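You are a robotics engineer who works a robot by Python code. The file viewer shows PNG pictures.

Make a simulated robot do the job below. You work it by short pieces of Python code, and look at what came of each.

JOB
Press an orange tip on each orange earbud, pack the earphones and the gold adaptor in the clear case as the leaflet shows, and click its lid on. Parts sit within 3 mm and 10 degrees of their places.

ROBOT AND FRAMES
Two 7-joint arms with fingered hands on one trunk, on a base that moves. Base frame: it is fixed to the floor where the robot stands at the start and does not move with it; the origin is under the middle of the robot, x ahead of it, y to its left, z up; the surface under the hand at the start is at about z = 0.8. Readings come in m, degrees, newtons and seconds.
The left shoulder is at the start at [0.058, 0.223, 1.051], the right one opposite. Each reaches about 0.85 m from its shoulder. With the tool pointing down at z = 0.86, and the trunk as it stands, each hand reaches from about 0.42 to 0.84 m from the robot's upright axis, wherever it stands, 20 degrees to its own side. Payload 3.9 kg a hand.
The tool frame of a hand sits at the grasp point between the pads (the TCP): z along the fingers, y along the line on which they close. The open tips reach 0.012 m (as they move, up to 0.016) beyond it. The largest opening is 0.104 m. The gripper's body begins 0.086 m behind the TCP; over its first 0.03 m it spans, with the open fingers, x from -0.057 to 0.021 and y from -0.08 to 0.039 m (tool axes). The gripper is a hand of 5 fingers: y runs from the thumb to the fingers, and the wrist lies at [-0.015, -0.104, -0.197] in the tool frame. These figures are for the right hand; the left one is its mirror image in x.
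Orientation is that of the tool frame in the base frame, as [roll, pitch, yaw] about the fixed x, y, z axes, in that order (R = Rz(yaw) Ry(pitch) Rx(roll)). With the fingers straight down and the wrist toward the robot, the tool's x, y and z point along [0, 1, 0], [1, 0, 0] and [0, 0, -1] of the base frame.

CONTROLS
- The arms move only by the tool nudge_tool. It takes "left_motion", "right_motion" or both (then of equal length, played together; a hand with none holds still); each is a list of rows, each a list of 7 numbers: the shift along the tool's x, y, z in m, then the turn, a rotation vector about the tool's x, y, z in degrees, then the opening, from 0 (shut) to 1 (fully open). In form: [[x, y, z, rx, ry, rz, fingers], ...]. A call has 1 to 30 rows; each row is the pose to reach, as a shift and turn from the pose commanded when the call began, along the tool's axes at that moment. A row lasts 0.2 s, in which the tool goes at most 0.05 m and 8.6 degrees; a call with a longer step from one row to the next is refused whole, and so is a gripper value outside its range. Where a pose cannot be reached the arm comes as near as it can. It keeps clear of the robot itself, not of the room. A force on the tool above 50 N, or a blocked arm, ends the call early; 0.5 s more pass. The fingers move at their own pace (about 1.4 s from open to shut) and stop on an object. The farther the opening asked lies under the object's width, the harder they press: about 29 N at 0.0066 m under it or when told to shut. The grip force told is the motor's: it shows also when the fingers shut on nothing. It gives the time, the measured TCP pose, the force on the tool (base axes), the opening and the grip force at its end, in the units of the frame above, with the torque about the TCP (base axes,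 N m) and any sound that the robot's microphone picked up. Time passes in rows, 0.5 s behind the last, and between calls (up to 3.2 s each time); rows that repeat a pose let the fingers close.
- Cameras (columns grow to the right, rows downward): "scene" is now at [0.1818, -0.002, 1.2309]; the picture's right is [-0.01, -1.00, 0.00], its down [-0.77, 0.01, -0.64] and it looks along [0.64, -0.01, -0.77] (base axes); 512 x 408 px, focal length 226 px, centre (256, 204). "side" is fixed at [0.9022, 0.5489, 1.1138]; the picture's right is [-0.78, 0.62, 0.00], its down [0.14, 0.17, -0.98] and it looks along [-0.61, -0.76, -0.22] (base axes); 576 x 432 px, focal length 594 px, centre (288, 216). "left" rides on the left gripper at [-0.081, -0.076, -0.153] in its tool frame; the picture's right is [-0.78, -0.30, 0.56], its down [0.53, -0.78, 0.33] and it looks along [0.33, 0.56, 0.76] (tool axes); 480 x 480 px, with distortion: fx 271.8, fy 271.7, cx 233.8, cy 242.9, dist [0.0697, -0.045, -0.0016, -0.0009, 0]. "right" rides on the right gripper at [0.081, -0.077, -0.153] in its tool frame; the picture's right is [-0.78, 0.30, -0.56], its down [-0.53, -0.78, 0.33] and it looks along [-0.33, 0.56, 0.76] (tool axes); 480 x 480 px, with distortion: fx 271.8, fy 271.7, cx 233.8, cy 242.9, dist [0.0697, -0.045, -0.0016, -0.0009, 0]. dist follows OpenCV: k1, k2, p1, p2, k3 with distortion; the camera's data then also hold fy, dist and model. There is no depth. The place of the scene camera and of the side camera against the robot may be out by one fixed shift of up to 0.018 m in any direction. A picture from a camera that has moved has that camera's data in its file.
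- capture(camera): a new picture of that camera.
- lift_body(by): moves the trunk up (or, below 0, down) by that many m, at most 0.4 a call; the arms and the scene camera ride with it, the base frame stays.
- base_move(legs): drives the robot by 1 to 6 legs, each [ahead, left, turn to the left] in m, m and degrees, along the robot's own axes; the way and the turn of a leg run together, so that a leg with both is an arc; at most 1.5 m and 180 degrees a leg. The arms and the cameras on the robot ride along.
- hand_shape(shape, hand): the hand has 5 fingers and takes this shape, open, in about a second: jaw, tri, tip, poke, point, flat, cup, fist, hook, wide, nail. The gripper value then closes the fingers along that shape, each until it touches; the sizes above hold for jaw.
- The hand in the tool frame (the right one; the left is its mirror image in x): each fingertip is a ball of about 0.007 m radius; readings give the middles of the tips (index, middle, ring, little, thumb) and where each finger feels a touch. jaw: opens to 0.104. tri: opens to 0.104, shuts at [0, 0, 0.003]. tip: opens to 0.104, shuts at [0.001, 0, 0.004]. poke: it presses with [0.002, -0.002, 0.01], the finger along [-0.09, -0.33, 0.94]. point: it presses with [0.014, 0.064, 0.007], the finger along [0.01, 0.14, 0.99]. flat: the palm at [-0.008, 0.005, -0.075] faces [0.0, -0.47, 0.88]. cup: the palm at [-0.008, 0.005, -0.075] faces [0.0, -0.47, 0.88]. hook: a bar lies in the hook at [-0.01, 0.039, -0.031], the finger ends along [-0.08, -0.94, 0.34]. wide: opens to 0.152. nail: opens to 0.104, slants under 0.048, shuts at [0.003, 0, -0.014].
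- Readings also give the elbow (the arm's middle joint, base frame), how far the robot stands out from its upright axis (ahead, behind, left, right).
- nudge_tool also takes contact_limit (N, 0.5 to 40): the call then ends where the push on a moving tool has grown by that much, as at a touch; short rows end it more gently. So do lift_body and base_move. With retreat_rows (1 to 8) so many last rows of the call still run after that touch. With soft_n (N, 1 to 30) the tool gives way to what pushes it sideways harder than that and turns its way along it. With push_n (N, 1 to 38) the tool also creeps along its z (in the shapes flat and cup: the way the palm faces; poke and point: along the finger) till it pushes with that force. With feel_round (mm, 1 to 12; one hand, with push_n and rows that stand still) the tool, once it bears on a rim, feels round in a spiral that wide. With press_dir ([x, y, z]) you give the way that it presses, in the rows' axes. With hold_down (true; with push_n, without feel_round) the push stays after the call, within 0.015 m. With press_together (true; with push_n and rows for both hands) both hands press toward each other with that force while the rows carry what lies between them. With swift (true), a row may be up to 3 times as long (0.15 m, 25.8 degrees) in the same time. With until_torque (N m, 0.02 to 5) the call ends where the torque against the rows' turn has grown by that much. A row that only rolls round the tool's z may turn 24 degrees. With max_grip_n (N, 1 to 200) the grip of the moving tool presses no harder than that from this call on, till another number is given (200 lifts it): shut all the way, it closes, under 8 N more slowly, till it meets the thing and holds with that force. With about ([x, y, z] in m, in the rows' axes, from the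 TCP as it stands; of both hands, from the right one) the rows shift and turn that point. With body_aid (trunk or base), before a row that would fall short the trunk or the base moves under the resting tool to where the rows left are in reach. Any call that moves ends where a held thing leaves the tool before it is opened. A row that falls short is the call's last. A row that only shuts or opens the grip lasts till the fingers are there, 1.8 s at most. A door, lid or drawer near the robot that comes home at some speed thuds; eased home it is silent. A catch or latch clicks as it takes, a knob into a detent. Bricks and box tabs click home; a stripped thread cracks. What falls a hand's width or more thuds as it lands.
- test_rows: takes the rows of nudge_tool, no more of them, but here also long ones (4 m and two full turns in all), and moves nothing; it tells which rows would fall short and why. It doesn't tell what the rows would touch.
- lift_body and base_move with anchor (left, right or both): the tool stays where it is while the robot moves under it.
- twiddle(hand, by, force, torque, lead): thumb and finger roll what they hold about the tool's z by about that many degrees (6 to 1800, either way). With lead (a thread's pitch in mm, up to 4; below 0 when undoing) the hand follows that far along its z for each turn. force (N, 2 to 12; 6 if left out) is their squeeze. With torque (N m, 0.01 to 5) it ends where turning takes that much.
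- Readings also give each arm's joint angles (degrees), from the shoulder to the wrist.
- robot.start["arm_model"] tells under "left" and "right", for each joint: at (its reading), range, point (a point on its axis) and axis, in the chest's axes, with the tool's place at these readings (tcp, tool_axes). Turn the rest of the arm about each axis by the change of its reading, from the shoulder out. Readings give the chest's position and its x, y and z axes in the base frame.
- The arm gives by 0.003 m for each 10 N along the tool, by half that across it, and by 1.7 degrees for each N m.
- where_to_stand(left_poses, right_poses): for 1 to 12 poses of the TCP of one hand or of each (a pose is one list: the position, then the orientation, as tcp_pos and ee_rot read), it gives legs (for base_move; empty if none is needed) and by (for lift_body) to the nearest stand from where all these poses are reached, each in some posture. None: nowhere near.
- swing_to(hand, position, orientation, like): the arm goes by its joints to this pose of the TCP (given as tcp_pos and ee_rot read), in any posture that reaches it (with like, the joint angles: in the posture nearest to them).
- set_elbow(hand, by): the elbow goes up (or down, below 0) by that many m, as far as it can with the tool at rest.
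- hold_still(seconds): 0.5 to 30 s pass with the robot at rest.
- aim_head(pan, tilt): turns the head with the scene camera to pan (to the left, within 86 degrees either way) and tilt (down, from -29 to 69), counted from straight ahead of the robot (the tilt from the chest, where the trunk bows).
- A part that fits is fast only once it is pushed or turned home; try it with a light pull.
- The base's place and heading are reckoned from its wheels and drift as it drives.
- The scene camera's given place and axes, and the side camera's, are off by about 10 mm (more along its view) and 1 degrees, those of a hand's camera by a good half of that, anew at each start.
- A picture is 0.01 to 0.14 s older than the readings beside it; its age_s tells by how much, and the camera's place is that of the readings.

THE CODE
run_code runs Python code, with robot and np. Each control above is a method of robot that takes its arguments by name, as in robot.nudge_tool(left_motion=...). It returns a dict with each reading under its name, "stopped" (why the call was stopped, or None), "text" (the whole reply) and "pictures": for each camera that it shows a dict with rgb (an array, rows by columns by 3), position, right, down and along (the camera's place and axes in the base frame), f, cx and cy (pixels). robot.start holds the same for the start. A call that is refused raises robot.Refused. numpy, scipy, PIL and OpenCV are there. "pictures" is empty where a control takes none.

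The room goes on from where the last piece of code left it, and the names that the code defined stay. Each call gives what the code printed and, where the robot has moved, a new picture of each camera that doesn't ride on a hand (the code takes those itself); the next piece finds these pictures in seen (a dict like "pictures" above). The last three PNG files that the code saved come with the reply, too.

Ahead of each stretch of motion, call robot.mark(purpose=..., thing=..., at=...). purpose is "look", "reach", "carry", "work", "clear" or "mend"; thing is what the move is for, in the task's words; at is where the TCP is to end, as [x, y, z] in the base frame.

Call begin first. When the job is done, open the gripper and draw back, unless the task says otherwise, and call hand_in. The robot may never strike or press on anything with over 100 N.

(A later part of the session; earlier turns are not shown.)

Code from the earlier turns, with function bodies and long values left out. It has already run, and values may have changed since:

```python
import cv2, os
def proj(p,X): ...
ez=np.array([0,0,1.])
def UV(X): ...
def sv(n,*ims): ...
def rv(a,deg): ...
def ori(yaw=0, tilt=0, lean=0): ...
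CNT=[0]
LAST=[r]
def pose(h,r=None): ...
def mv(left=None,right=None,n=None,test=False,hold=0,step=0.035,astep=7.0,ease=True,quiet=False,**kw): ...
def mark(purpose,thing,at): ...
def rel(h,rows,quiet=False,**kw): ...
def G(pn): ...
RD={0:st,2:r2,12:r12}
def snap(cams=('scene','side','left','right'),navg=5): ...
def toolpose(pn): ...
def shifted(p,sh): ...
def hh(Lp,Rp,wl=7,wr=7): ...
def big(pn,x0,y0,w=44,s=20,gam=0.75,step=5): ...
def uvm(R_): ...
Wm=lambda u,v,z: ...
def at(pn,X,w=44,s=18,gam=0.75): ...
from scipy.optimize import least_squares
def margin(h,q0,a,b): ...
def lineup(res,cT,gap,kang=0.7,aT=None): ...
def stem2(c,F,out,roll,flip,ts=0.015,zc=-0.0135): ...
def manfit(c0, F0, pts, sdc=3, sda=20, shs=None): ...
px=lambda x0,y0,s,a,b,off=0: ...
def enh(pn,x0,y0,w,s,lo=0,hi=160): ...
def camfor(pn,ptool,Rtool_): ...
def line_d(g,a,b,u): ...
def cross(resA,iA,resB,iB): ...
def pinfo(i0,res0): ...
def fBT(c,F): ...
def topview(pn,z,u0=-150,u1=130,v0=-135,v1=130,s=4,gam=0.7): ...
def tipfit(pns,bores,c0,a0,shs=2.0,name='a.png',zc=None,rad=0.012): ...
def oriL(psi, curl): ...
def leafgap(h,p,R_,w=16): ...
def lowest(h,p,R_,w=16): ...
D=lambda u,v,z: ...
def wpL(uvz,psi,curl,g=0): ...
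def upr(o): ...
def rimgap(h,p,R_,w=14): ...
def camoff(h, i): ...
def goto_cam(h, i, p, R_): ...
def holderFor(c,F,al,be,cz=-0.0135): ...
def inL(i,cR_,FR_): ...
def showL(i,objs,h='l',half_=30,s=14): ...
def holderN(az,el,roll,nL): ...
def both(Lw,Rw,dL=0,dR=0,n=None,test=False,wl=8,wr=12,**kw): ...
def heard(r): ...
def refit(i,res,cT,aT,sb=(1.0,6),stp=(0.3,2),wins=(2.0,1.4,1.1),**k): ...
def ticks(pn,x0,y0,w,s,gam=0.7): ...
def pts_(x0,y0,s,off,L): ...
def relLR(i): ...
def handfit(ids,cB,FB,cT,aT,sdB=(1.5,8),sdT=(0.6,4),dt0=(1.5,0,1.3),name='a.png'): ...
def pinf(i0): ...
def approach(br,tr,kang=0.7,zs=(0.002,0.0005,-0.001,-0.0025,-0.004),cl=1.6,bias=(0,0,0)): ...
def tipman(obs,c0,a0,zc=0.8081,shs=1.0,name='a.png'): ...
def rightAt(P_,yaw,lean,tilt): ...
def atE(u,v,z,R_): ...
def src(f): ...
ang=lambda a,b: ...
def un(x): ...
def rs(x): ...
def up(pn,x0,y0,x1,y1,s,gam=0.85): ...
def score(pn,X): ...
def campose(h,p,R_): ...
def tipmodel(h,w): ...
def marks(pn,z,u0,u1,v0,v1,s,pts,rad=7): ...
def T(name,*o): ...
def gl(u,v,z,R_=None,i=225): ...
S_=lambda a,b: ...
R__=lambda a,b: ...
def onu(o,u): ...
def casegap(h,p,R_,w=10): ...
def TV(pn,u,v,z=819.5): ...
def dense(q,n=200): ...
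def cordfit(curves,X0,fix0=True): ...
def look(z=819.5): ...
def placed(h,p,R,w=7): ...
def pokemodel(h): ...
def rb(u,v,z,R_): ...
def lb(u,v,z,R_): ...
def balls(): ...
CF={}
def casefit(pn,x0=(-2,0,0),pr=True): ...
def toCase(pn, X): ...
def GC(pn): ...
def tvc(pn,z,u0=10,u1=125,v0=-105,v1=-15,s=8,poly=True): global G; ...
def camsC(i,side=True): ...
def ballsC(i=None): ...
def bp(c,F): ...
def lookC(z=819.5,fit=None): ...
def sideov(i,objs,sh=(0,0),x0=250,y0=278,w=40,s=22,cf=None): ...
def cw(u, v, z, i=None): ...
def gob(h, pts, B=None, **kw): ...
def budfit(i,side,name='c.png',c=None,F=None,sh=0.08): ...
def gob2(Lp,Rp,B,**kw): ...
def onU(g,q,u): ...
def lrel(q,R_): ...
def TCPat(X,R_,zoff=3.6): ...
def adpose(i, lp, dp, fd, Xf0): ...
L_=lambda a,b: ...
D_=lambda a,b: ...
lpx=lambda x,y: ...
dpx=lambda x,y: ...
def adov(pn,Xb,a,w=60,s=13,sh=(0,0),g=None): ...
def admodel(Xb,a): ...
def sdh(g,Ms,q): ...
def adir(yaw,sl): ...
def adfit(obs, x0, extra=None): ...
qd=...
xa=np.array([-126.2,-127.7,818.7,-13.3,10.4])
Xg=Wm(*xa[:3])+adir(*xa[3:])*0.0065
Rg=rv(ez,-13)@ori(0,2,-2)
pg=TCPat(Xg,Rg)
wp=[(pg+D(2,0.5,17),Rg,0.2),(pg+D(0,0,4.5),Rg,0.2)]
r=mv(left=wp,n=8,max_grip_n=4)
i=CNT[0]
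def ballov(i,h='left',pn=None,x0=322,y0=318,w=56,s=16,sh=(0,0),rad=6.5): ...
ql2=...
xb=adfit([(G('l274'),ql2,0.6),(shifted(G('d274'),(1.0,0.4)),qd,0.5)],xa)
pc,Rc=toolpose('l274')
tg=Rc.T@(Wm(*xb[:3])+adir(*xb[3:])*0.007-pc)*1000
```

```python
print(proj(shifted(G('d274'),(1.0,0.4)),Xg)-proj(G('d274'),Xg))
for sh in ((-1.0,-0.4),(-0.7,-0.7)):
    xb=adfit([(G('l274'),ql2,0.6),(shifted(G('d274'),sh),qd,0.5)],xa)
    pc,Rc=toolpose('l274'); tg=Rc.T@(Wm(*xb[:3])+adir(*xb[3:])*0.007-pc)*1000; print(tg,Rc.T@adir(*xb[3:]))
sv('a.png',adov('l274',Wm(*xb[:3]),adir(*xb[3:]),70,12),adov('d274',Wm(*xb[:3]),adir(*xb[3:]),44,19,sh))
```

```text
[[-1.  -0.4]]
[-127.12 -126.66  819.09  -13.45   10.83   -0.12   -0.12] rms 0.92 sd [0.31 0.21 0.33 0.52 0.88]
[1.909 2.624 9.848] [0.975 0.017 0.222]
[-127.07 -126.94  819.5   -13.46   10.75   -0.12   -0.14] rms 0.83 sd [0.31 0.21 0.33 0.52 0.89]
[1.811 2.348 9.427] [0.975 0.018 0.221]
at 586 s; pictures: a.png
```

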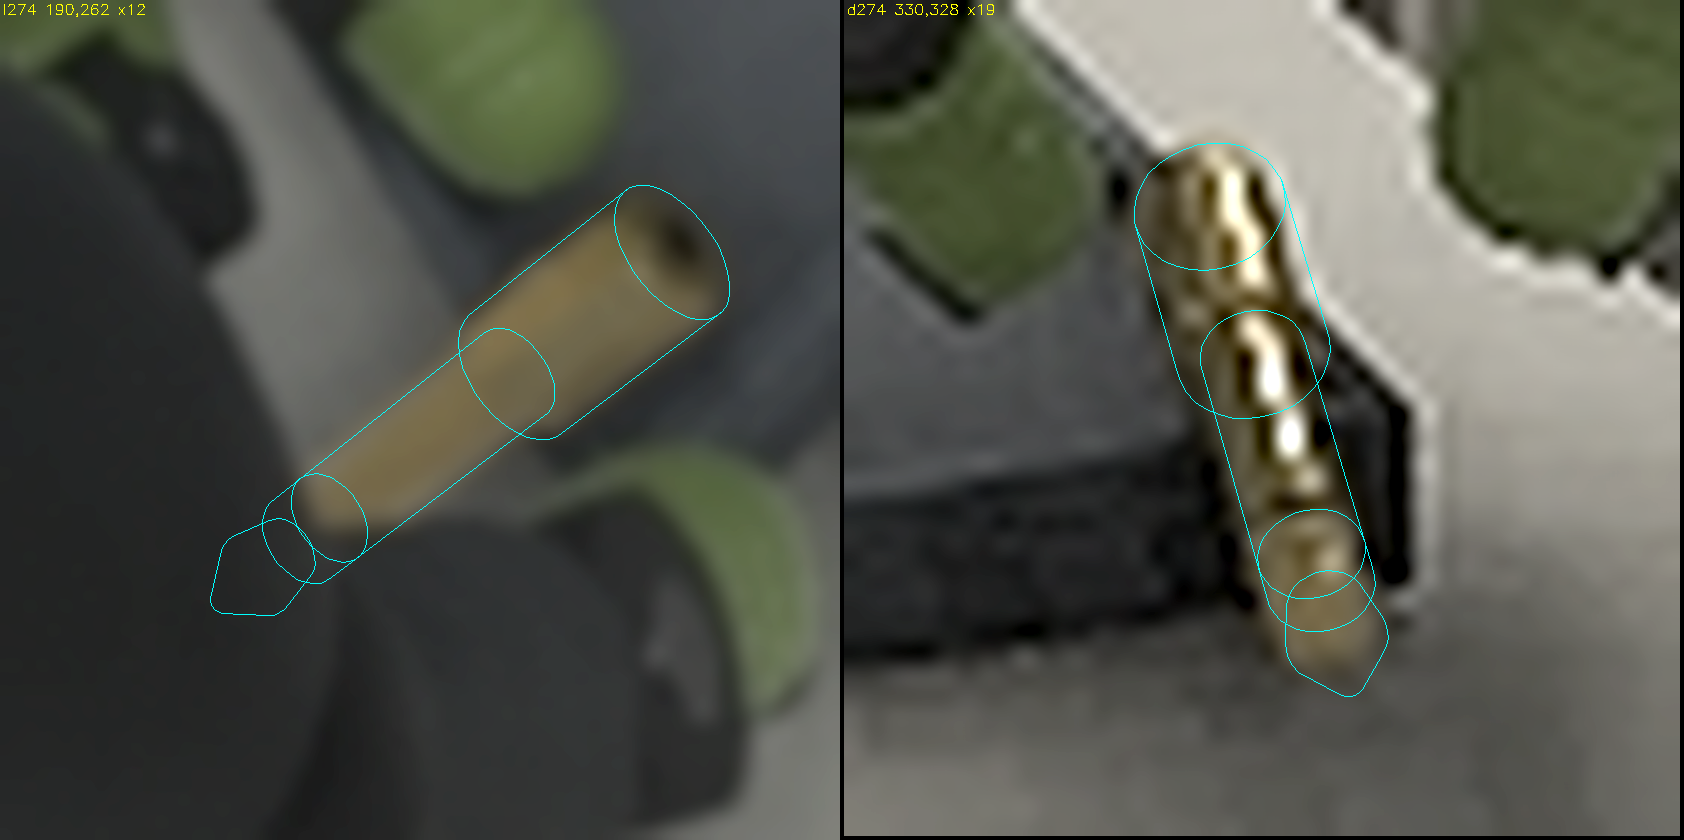

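```python
p,R_=pose('left'); d=np.array([2.2,2.6,6.2])/1000
mark('mend','gold adaptor',p+R_@d)
r=rel('left',[[d[0]*0.8,d[1]*0.8,d[2]*0.6,0,0,0,0.19],[*d,0,0,0,0.16],[*d,0,0,0,0.15],[*d,0,0,0,0.0],[*d,0,0,0,0.0],[*d,0,0,0,0.0]],max_grip_n=4); heard(r)
snap(navg=8); i=CNT[0]
sv('a.png',at('l%d'%i,Xg+D(-8,0,0),80,11),at('d%d'%i,Xg,44,20)); print(r['text'][:1500])
```

```text
stopped: None | clock 588.1 | {'left_mean force': [-0.69, 0.12, 1.28], 'left_touch': [[-0.0018, 0.0044, 0.0045], None, None, None, [-0.0001, -0.0061, 0.0052]], 'right_mean force': [-0.07, -0.01, -0.26], "left joints allow a turn about the tool's z of": [210.0, -120.0], 'stops so far': 1}
left uvz [-134.097 -124.647  820.4  ] rot [-178.0, -2.1, 56.3] F [-0.3, 0.4, 2.7] T [0.01, 0.03, 0.02] w 0.0031 gf 3.7 idx [-0.0003, 0.0093, 0.0031] th [0.0006, -0.0106, 0.0029] q [88.6, 46.4, -83.6, 127.4, 55.5, -71.1, 49.9]
snap 275
clock: 588.1
left_tcp_pos: [0.4428, 0.0915, 0.8204]
left_ee_rot: [-178.0, -2.1, 56.3]
left_wrist_force: [-0.3, 0.4, 2.7]
left_mean force: [-0.69, 0.12, 1.28]
left_wrist_torque: [0.01, 0.03, 0.02]
left_grip_width: 0.0031
left_grasp_force: 3.7
left_shape: tip
left_fingertips: [[-0.0003, 0.0093, 0.0031], [0.0096, -0.0029, -0.0517], [0.0247, -0.0074, -0.0601], [0.0367, -0.0073, -0.0659], [0.0006, -0.0106, 0.0029]]
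left_touch: [[-0.0018, 0.0044, 0.0045], -, -, -, [-0.0001, -0.0061, 0.0052]]
left_joint angles: [88.6, 46.4, -83.6, 127.4, 55.5, -71.1, 49.9]
left_elbow: [0.2931, 0.4492, 1.0076]
right_tcp_pos: [0.4166, -0.1853, 0.8777]
right_ee_rot: [160.4, -4.7, 146.2]
right_wrist_force: [0.0, 0.2, 0.6]
right_mean force: [-0.07, -0.01, -0.26]
right_wrist_torque: [0.02, 0.01, 0.0]
right_grip_width: 0.0
right_grasp_force: 0.1
right_shape: poke
right_fingertips: [[0.0029, -0.0002, 0.0033], [-0.0086, -0.0031, -0.0472], [-0.0256, -0.0076, -0.0553], [-0.0377, -0.0076, -0.0619], [0.0054, -0.0027, -0.042]]
right_joint angles: [70.4, 80.3, -63.5, 128.3, 102.5, -36.4, -15.6]
right_elbow: [0.1261, -0.5414, 1.0243]
left joints allow a turn about the tool's z of: [210.0, -120.0]
trunk travel left (down, up): [-0.176, 0.216]
robot x, y, heading: [-0.0, 0.0014, -0.2]
stands out: [0.496, 0.424, 0.512, 0.614]
chest position: [0.0184, -0.0011, 1.0567]
chest axes: [[0.986, 0.0001, -0.1665], [0.0, 1.0, 0.0008], [0.1665, -0.0008, 0.986]]
head pan, tilt: [-0.6, 40.6]
stops so far: 1
at 588 s; pictures: scene, side, a.png
```

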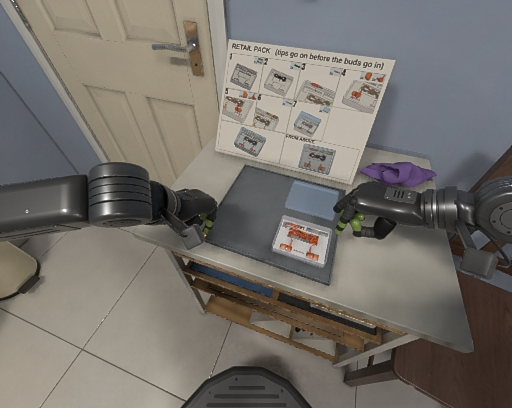

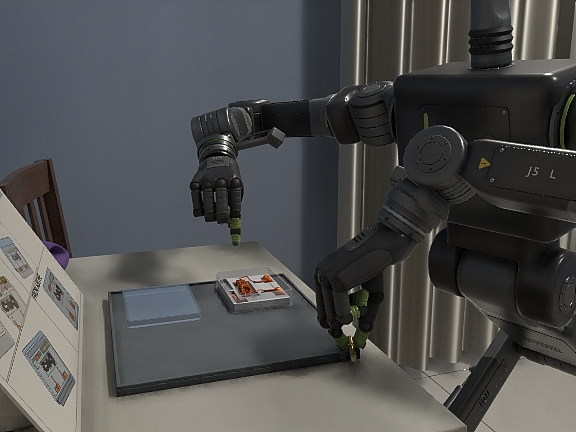

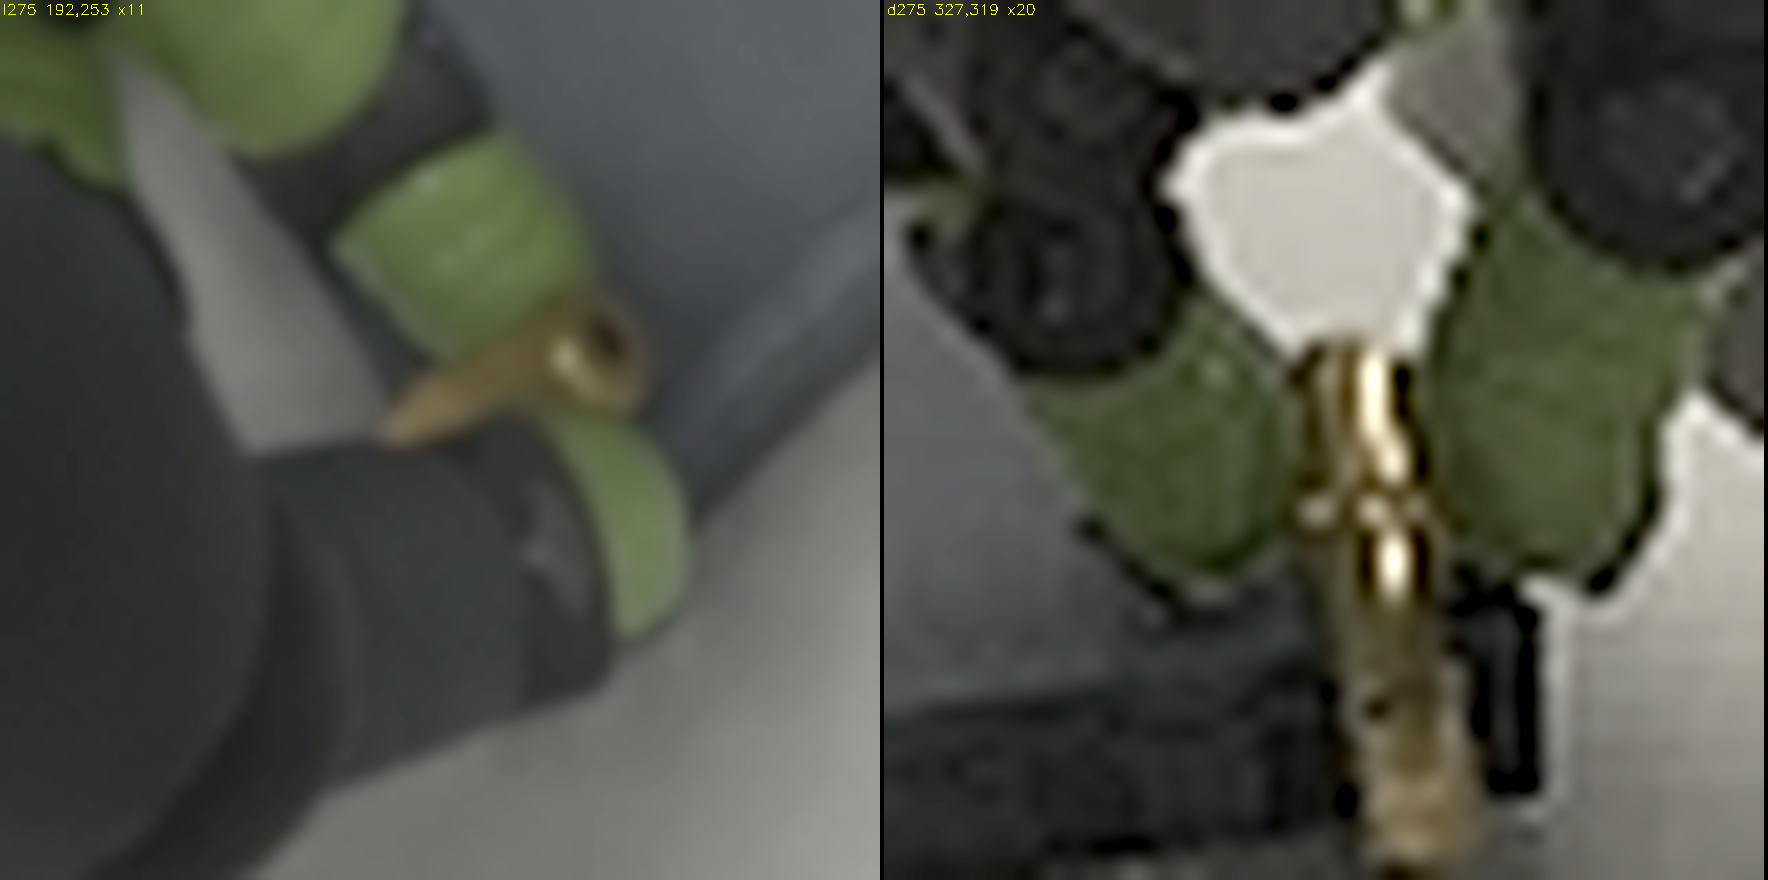

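```python
sv('a.png',big('l275',218,266,44,20),big('d275',332,332,36,24))
```

```text
at 588 s; pictures: a.png
```

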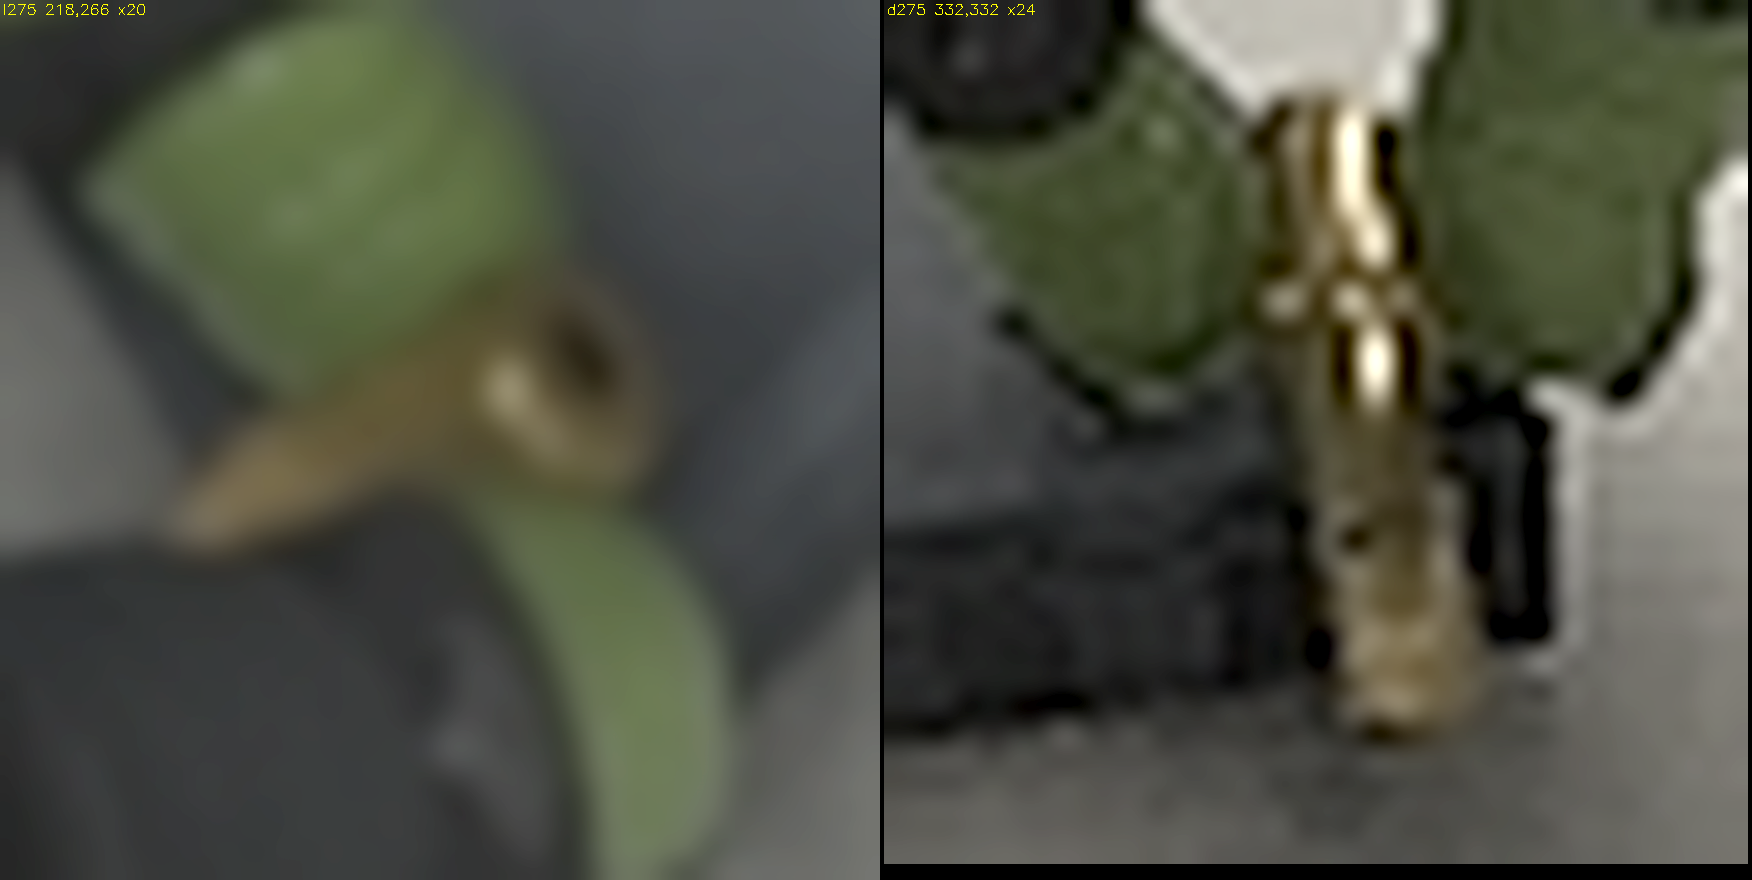

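```python
ql3=np.array([(545,265),(600,280),(650,350),(660,430),(635,490),(580,500),(480,290),(400,345),(310,400),(230,455),(180,520),(330,505),(400,478)])/20+[218,266]-np.array(0.5)
qd3=(np.array([(1265,125),(1300,95),(1350,95),(1395,125),(1420,230),(1440,320),(1255,230),(1265,320),(1300,450),(1320,570),(1345,700),(1390,735),(1460,700),(1475,600),(1455,490)])-[884,0])/24+[332,332]-0.5
xc=adfit([(G('l275'),ql3,0.6),(shifted(G('d275'),(-0.3,-0.3)),qd3,0.5)],xb)
pc,Rc=toolpose('l275'); print(UV(pc)*1000,Rc.T@(Wm(*xc[:3])+adir(*xc[3:])*0.007-pc)*1000,Rc.T@adir(*xc[3:]))
sv('a.png',adov('l275',Wm(*xc[:3]),adir(*xc[3:]),60,13),adov('d275',Wm(*xc[:3]),adir(*xc[3:]),44,18,(-0.3,-0.3)))
sv('b.png',ballov(275,x0=330,y0=324,w=44,s=18,rad=7))
```

```text
[-125.81 -129.05  817.84  -18.4     7.02   -1.4    -0.13] rms 2.16 sd [0.23 0.21 0.35 0.55 1.07]
[-134.117 -125.767  821.635] [-2.081 -0.525  4.595] [0.983 0.102 0.154]
[341.67 341.6 ] 6.06
[358.8  340.43] 6.06
at 588 s; pictures: a.png, b.png
```

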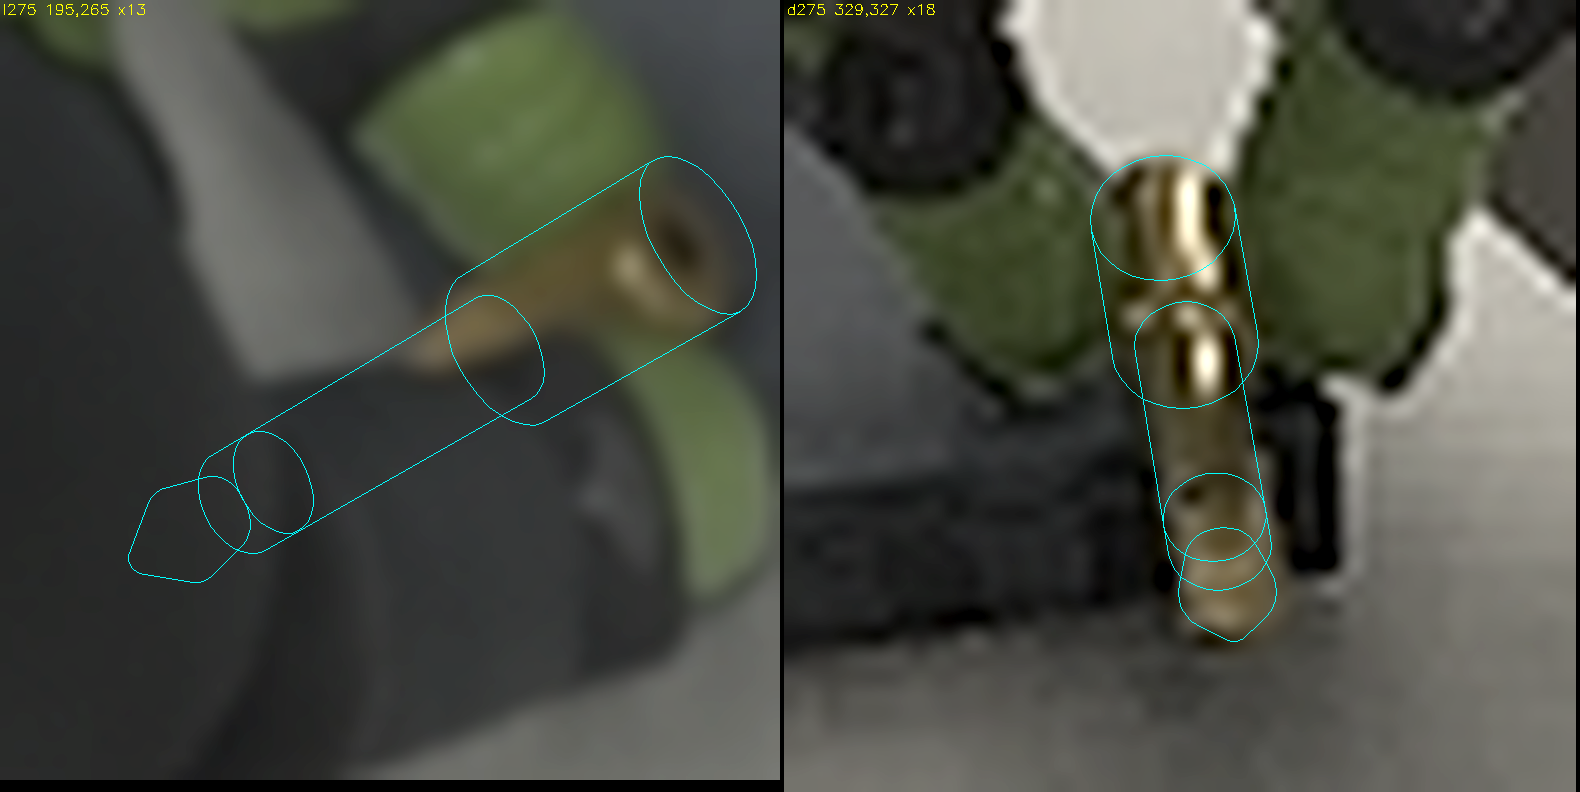

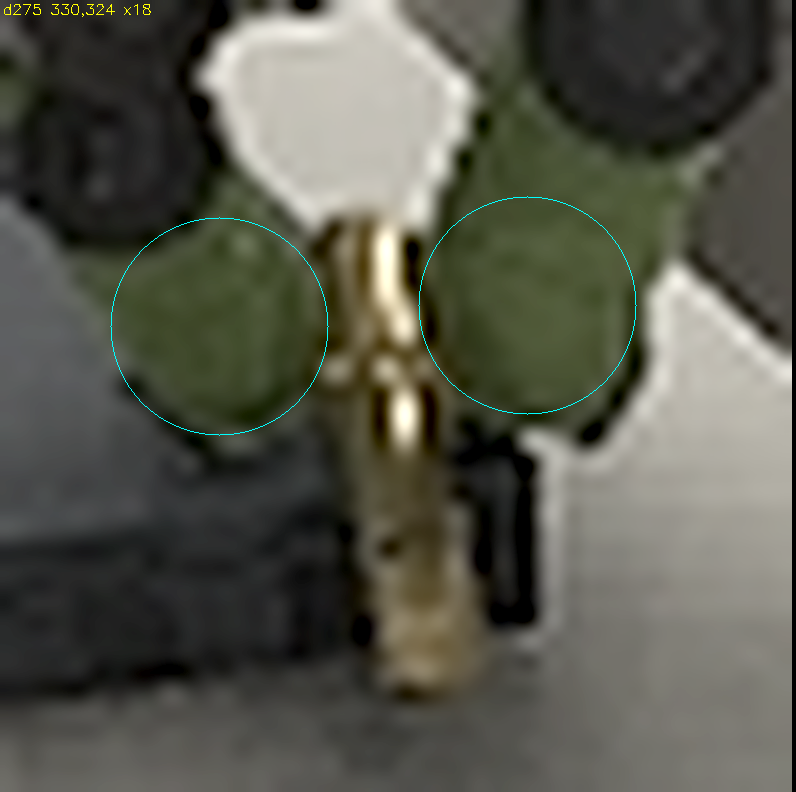

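```python
def Rfor(a_t,a_w,lean=0):
    # tool orientation that puts tool-frame axis a_t along a_w with the pinch line level (rolled by lean about a_w)
    a_t=a_t/np.linalg.norm(a_t); y=np.array([0,1.,0]); y=y-a_t*(y@a_t); y/=np.linalg.norm(y)
    yw=np.cross(a_w,ez); yw/=np.linalg.norm(yw); yw=rv(-a_w,lean)@yw
    return np.c_[a_w,yw,np.cross(a_w,yw)]@np.c_[a_t,y,np.cross(a_t,y)].T
a_t=np.array([0.98,0.07,0.18]); R2=Rfor(a_t,adir(0,37)); print(uvm(R2).round(2))
Xp=Wm(*cw(104.5,-28.7,839.5,267)); p2=TCPat(Xp,R2); q0=np.array(LAST[0]['left_joint angles'])
for ln in (0,6,12):
    R_=Rfor(a_t,adir(0,37),ln); p_=TCPat(Xp,R_)
    print(ln,margin('left',q0,pose('left'),(p_,R_)),hh((p_,R_),pose('right'),8,12)[0],casegap('left',p_-D(3.4,-0.7,0),R_,6)); print(lowest('left',p_,R_,6))
```

```text
[[-0.89 -0.07 -0.45]
 [-0.06  1.   -0.04]
 [ 0.45 -0.01 -0.89]]
0 (np.float64(18.65744606998331), np.float64(31.818326285116562), np.float64(111.1548954899255), array([ 82.   ,   8.818, -78.091, 103.304,  46.564, -70.68 ,  84.769])) (np.float64(19.4), 'Lthumb-Rindex') (-1.8, 13.5, 'index')
{'index': [108.0, -19.0, np.float64(831.7)], 'thumb': [108.0, -40.0, np.float64(833.0)], 'curl': [64.0, 7.0, np.float64(850.0)], 'palm': [27.0, -9.0, np.float64(888.7)], 'cam': [114.0, -103.0, np.float64(1002.7)]}
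6 (np.float64(18.227495586886562), np.float64(31.903800625877924), np.float64(102.54555134434409), array([ 79.904,   8.904, -78.76 , 107.138,  37.316, -72.95 ,  90.509])) (np.float64(18.4), 'Lthumb-Rindex') (-0.9, 12.6, 'index')
{'index': [107.0, -19.0, np.float64(832.6)], 'thumb': [109.0, -40.0, np.float64(832.1)], 'curl': [62.0, 2.0, np.float64(852.9)], 'palm': [26.0, -20.0, np.float64(890.0)], 'cam': [119.0, -118.0, np.float64(995.9)]}
12 (np.float64(17.800580375754834), np.float64(31.554212366838396), np.float64(93.32932344926171), array([ 77.603,   8.554, -79.727, 110.241,  28.049, -75.84 ,  95.408])) (np.float64(17.5), 'Lthumb-Rindex') (-0.1, 11.7, 'index')
{'index': [106.0, -20.0, np.float64(833.4)], 'thumb': [110.0, -40.0, np.float64(831.2)], 'curl': [66.0, -40.0, np.float64(852.4)], 'palm': [26.0, -31.0, np.float64(890.3)], 'cam': [125.0, -132.0, np.float64(987.9)]}
at 588 s; pictures: none, as the robot has not moved
```

```python
R2=Rfor(a_t,adir(0,37),6); p,R_=pose('left')
wp=[(p+D(0,0,14),R_,0.0),(TCPat(Wm(-40,-65,858),R2),R2,0.0)]
mark('carry','gold adaptor',wp[-1][0])
r=mv(left=wp,n=11); heard(r); print(r.get('left_touch'))
snap(navg=8); i=CNT[0]; Xp_=pose('left')[0]+pose('left')[1]@np.array([0.012,0,0.006])
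sv('a.png',at('l%d'%i,Xp_,70,12),at('d%d'%i,Xp_,50,17)); sv('b.png',at('r%d'%i,Xp_,70,12),at('s%d'%i,Xp_,44,19))
```

```text
stopped: None | clock 590.8 | {'left_touch': [[-0.0008, 0.0043, 0.0042], None, None, None, [0.0003, -0.0049, 0.0045]], "left joints allow a turn about the tool's z of": [40.0, -110.0], 'stops so far': 1}
left uvz [-41.073 -64.16  861.   ] rot [177.4, 27.2, 74.8] F [0.0, 0.4, -0.3] T [-0.01, -0.06, 0.01] w 0.0031 gf 3.7 idx [-0.0003, 0.0093, 0.0031] th [0.0007, -0.0103, 0.0026] q [81.7, 36.7, -74.4, 121.6, 50.3, -64.5, 80.6]
[[-0.0008, 0.0043, 0.0042], None, None, None, [0.0003, -0.0049, 0.0045]]
snap 276
at 591 s; pictures: scene, side, a.png, b.png
```

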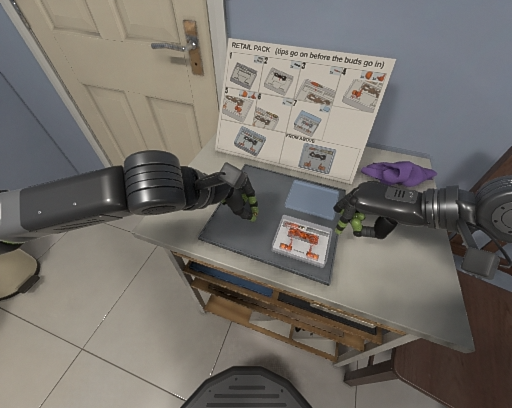

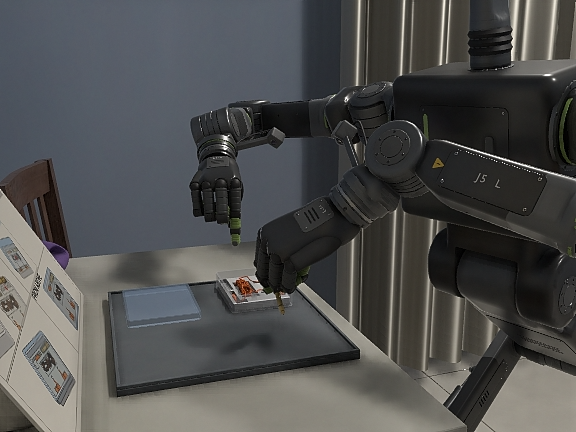

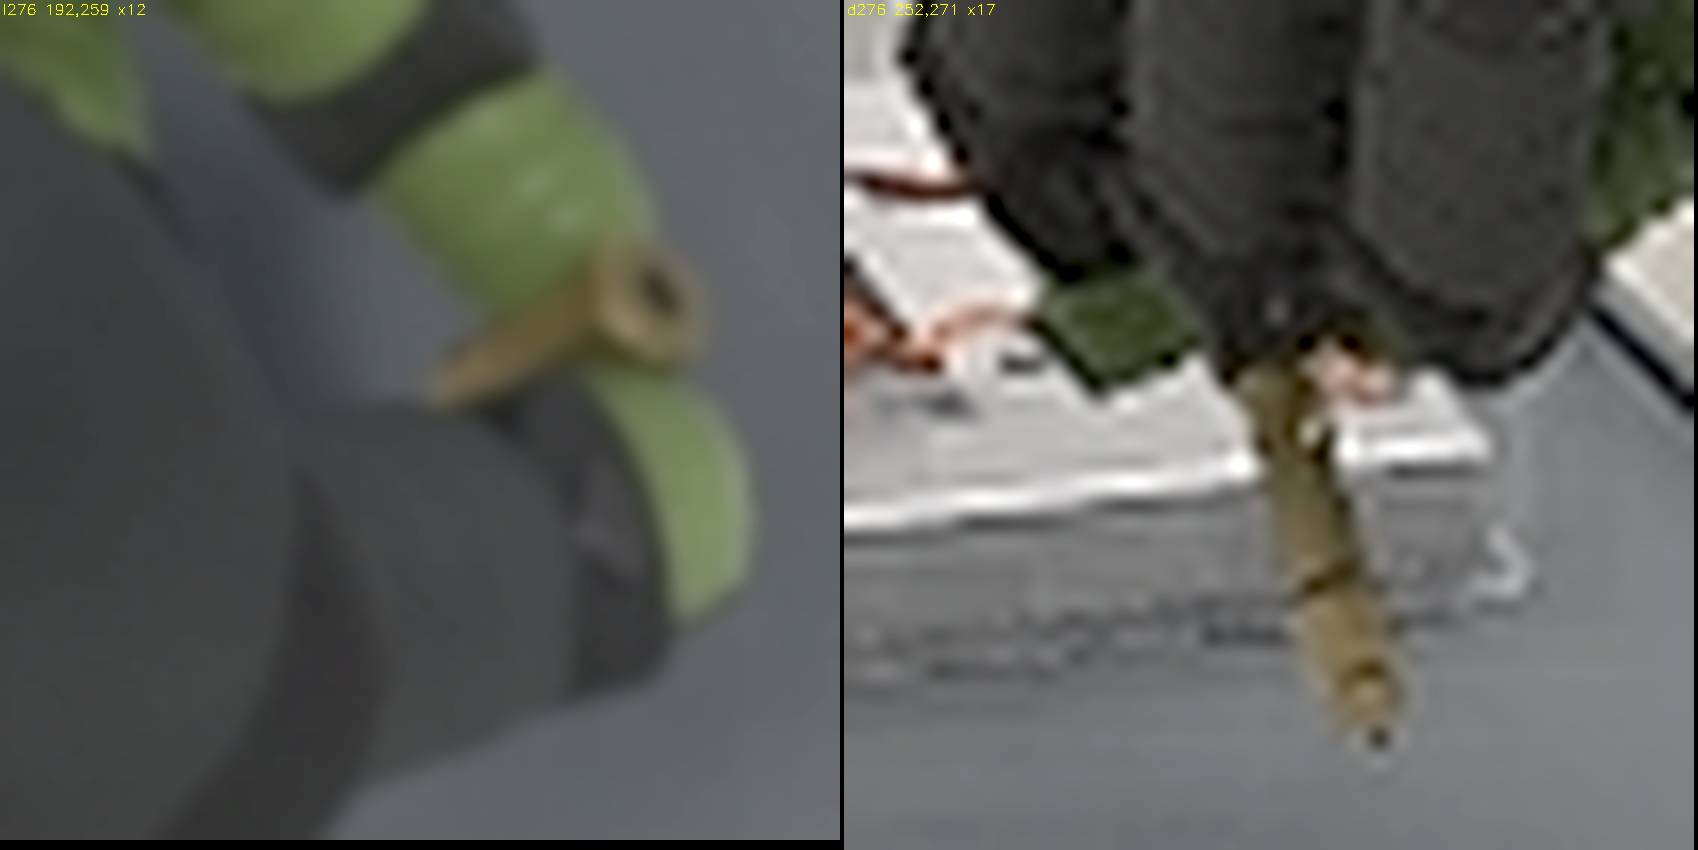

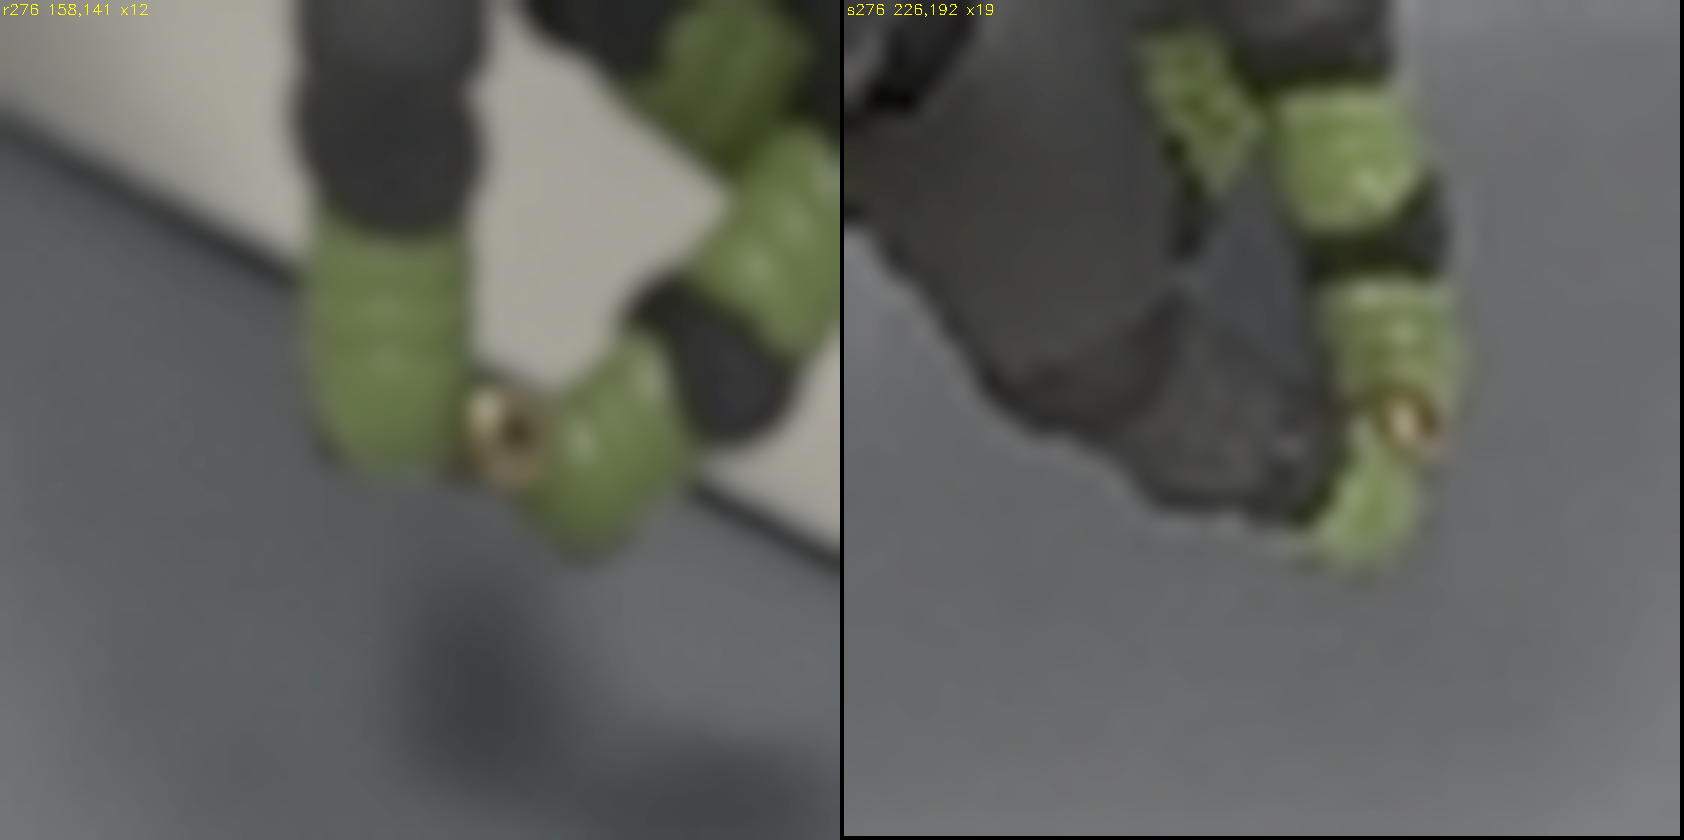

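```python
i=276; pc,Rc=toolpose('l276'); ft=np.array(RD[i]['left_fingertips'])[[0,4]]
gl_,gr_,gd_,gs_=[G(k+'276') for k in 'lrds']
cp=lambda x,y,x0,y0,s,o=0:np.array([x0+(x-o)/s-0.5,y0+y/s-0.5])
print([ (proj(gr_,pc+Rc@f_)[0]-[158,141]+0.5)*12 for f_ in ft])
qd4=np.array([cp(x,y,252,271,17,844) for x,y in [(1262,470),(1280,535),(1296,590),(1312,640),(1335,700),(1352,735),(1380,750),(1405,705),(1398,650),(1375,585),(1355,520),(1337,470)]])
def rs(x):
    Xb_=pc+Rc@x[:3]/1000; a=adir(x[3],x[4]); Ms=admodel(Xb_,a); shr=x[5:7]; shd=x[7:9]
    r_=[(proj(gl_,Xb_)[0]-cp(650,305,192,259,12))/0.5,(proj(gr_,Xb_)[0]+shr-cp(507,437,158,141,12))/0.4,(proj(gr_,Xb_+a*0.04)[0]+shr-cp(500,437,158,141,12))/1.0]
    for f_,q in zip(ft,[(597,478),(392,400)]): r_.append((proj(gr_,pc+Rc@f_)[0]+shr-cp(*q,158,141,12))/0.7)
    r_+=[sdh(gd_,Ms[:3],qd4-shd)/0.5,(proj(gd_,Xb_+a*0.0466)[0]+shd-cp(1380,738,252,271,17,844))/0.5,(shd-[0.5,0.4])/0.7,shr/2]
    m=ft.mean(0)*1000; e=m-x[:3]; at_=Rc.T@a; e=e-at_*(e@at_); r_.append([(e[1])/0.4,(e[2]+1.0)/1.0])
    return np.concatenate(r_)
x0=np.array([-8,-1,3,0,37,0,0,0.5,0.4]); z=least_squares(rs,x0,jac=lambda x:np.array([(rs(x+0.1*e)-rs(x-0.1*e))/0.2 for e in np.eye(len(x))]).T)
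print(z.x.round(2),z.fun.round(1),np.sqrt(np.diag(np.linalg.inv(z.jac.T@z.jac))).round(2))
b_t=z.x[:3]/1000; a_t=Rc.T@adir(z.x[3],z.x[4]); print(b_t*1000,a_t,(b_t+a_t*0.0466)*1000)
Xb_=pc+Rc@b_t; a=Rc@a_t
sv('a.png',adov('l276',Xb_,a,60,11),adov('d276',Xb_,a,44,15,-z.x[7:9]),adov('r276',Xb_,a,40,16,-z.x[5:7]))
```

```text
[array([565.72 , 440.345]), array([374.44 , 358.113])]
[-6.7  -1.56  2.92 -5.52 30.02  2.36  2.73  1.33  1.66] [-0.6  0.6  1.2  1.2 -5.  -1.4 -0.4 -0.6  1.3 -1.1  0.4  0.  -0.4 -0.9 -1.4  0.3  1.2  1.1  1.1 -0.9 -1.4 -2.1 -1.  -0.3  1.2  1.8  1.2  1.4 -0.2  0.5] [0.43 0.31 0.5  1.05 1.45 0.33 0.39 0.42 0.54]
[-6.699 -1.561  2.924] [0.984 0.164 0.066] [39.171  6.068  5.978]
at 591 s; pictures: a.png
```

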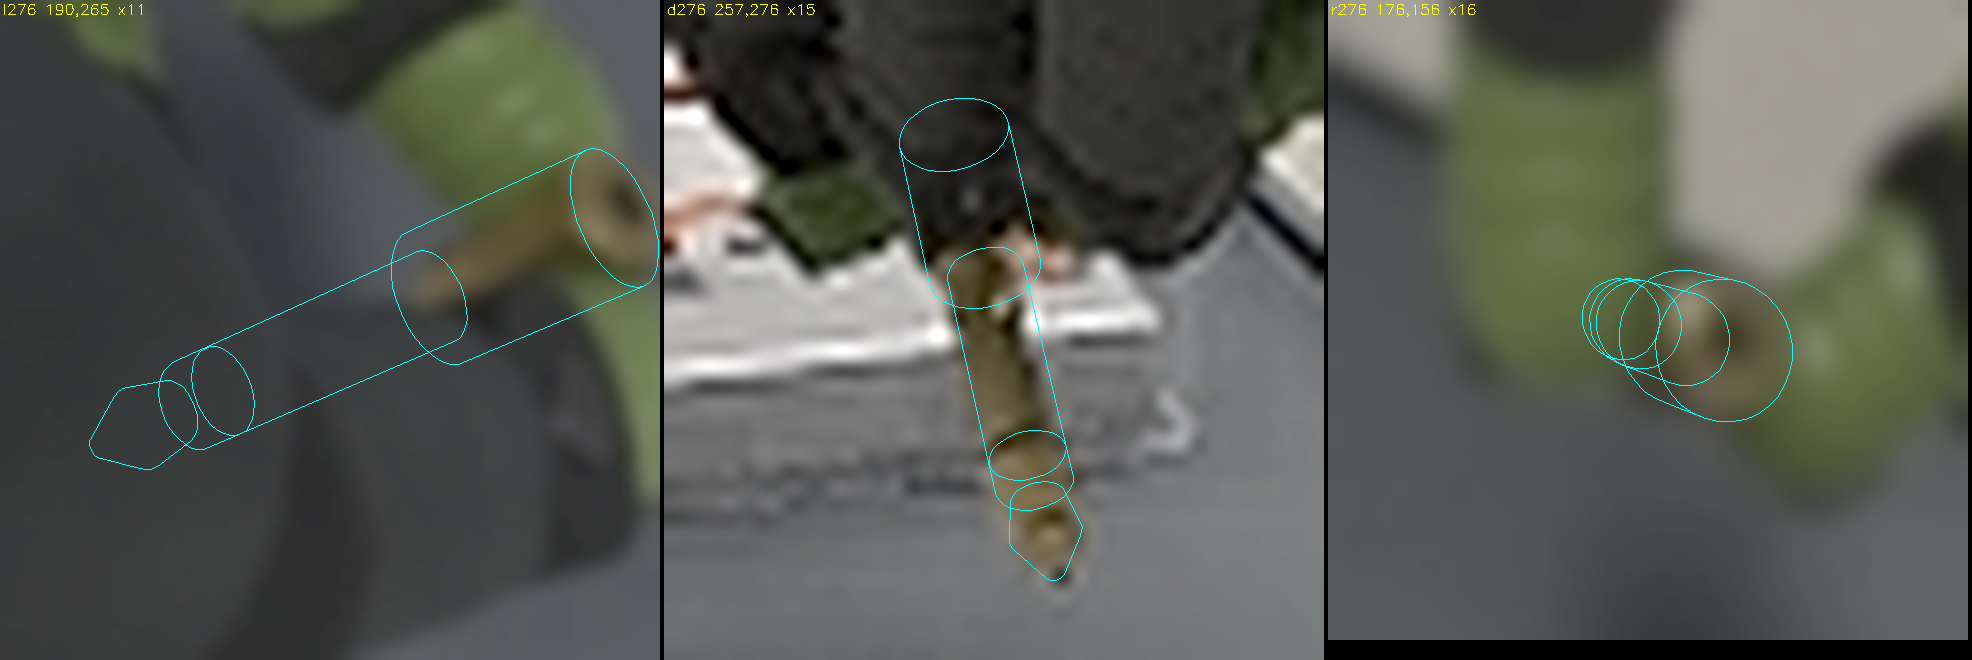

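```python
def rs(x):
    Xb_=pc+Rc@x[:3]/1000; a=adir(x[3],x[4]); Ms=admodel(Xb_,a); shr=x[5:7]; shd=x[7:9]
    r_=[(proj(gl_,Xb_)[0]-cp(650,305,192,259,12))/0.5,(proj(gr_,Xb_)[0]+shr-cp(507,437,158,141,12))/0.4]
    for f_,q in zip(ft,[(597,478),(392,400)]): r_.append((proj(gr_,pc+Rc@f_)[0]+shr-cp(*q,158,141,12))/0.7)
    r_+=[sdh(gd_,Ms[:3],qd4-shd)/0.5,(proj(gd_,Xb_+a*0.0466)[0]+shd-cp(1380,738,252,271,17,844))/0.5,(shd-[0.5,0.4])/0.7,shr/2]
    m=ft.mean(0)*1000; e=m-x[:3]; at_=Rc.T@a; e=e-at_*(e@at_); r_.append([(e[1])/0.4,(e[2]+1.0)/1.0])
    return np.concatenate(r_)
z=least_squares(rs,x0,jac=lambda x:np.array([(rs(x+0.1*e)-rs(x-0.1*e))/0.2 for e in np.eye(len(x))]).T)
print(z.x.round(2),z.fun.round(1),np.sqrt(np.diag(np.linalg.inv(z.jac.T@z.jac))).round(2))
b_t=z.x[:3]/1000; a_t=Rc.T@adir(z.x[3],z.x[4]); print(b_t*1000,a_t,(b_t+a_t*0.0466)*1000)
for h in 'lr':
    prev=[k for k in CF if k[0]==h][-1]; casefit(h+'276',tuple(CF[prev][:2])+(0,))
sv('b.png',tvc('r276',819.5),tvc('l276',819.5))
```

```text
[-7.01 -1.42  2.65 -1.06 35.02  1.71  2.68  0.05  0.67] [-0.4 -0.3  0.4  0.8 -1.3 -0.6  0.4 -1.2 -0.3 -0.3 -0.4 -0.6 -0.9  0.5  0.2  0.2  0.8 -0.9 -1.1 -1.5  0.2  0.5 -0.6  0.4  0.9  1.3  0.7  0.2] [0.45 0.31 0.52 1.43 2.48 0.35 0.41 0.47 0.66]
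[-7.009 -1.421  2.655] [0.986 0.088 0.144] [38.922  2.677  9.37 ]
l276 case du,dv,turn [ 2.02 -2.39 -0.1 ] score 298
r276 case du,dv,turn [ 3.96 -0.68  0.45] score 190
at 591 s; pictures: b.png
```

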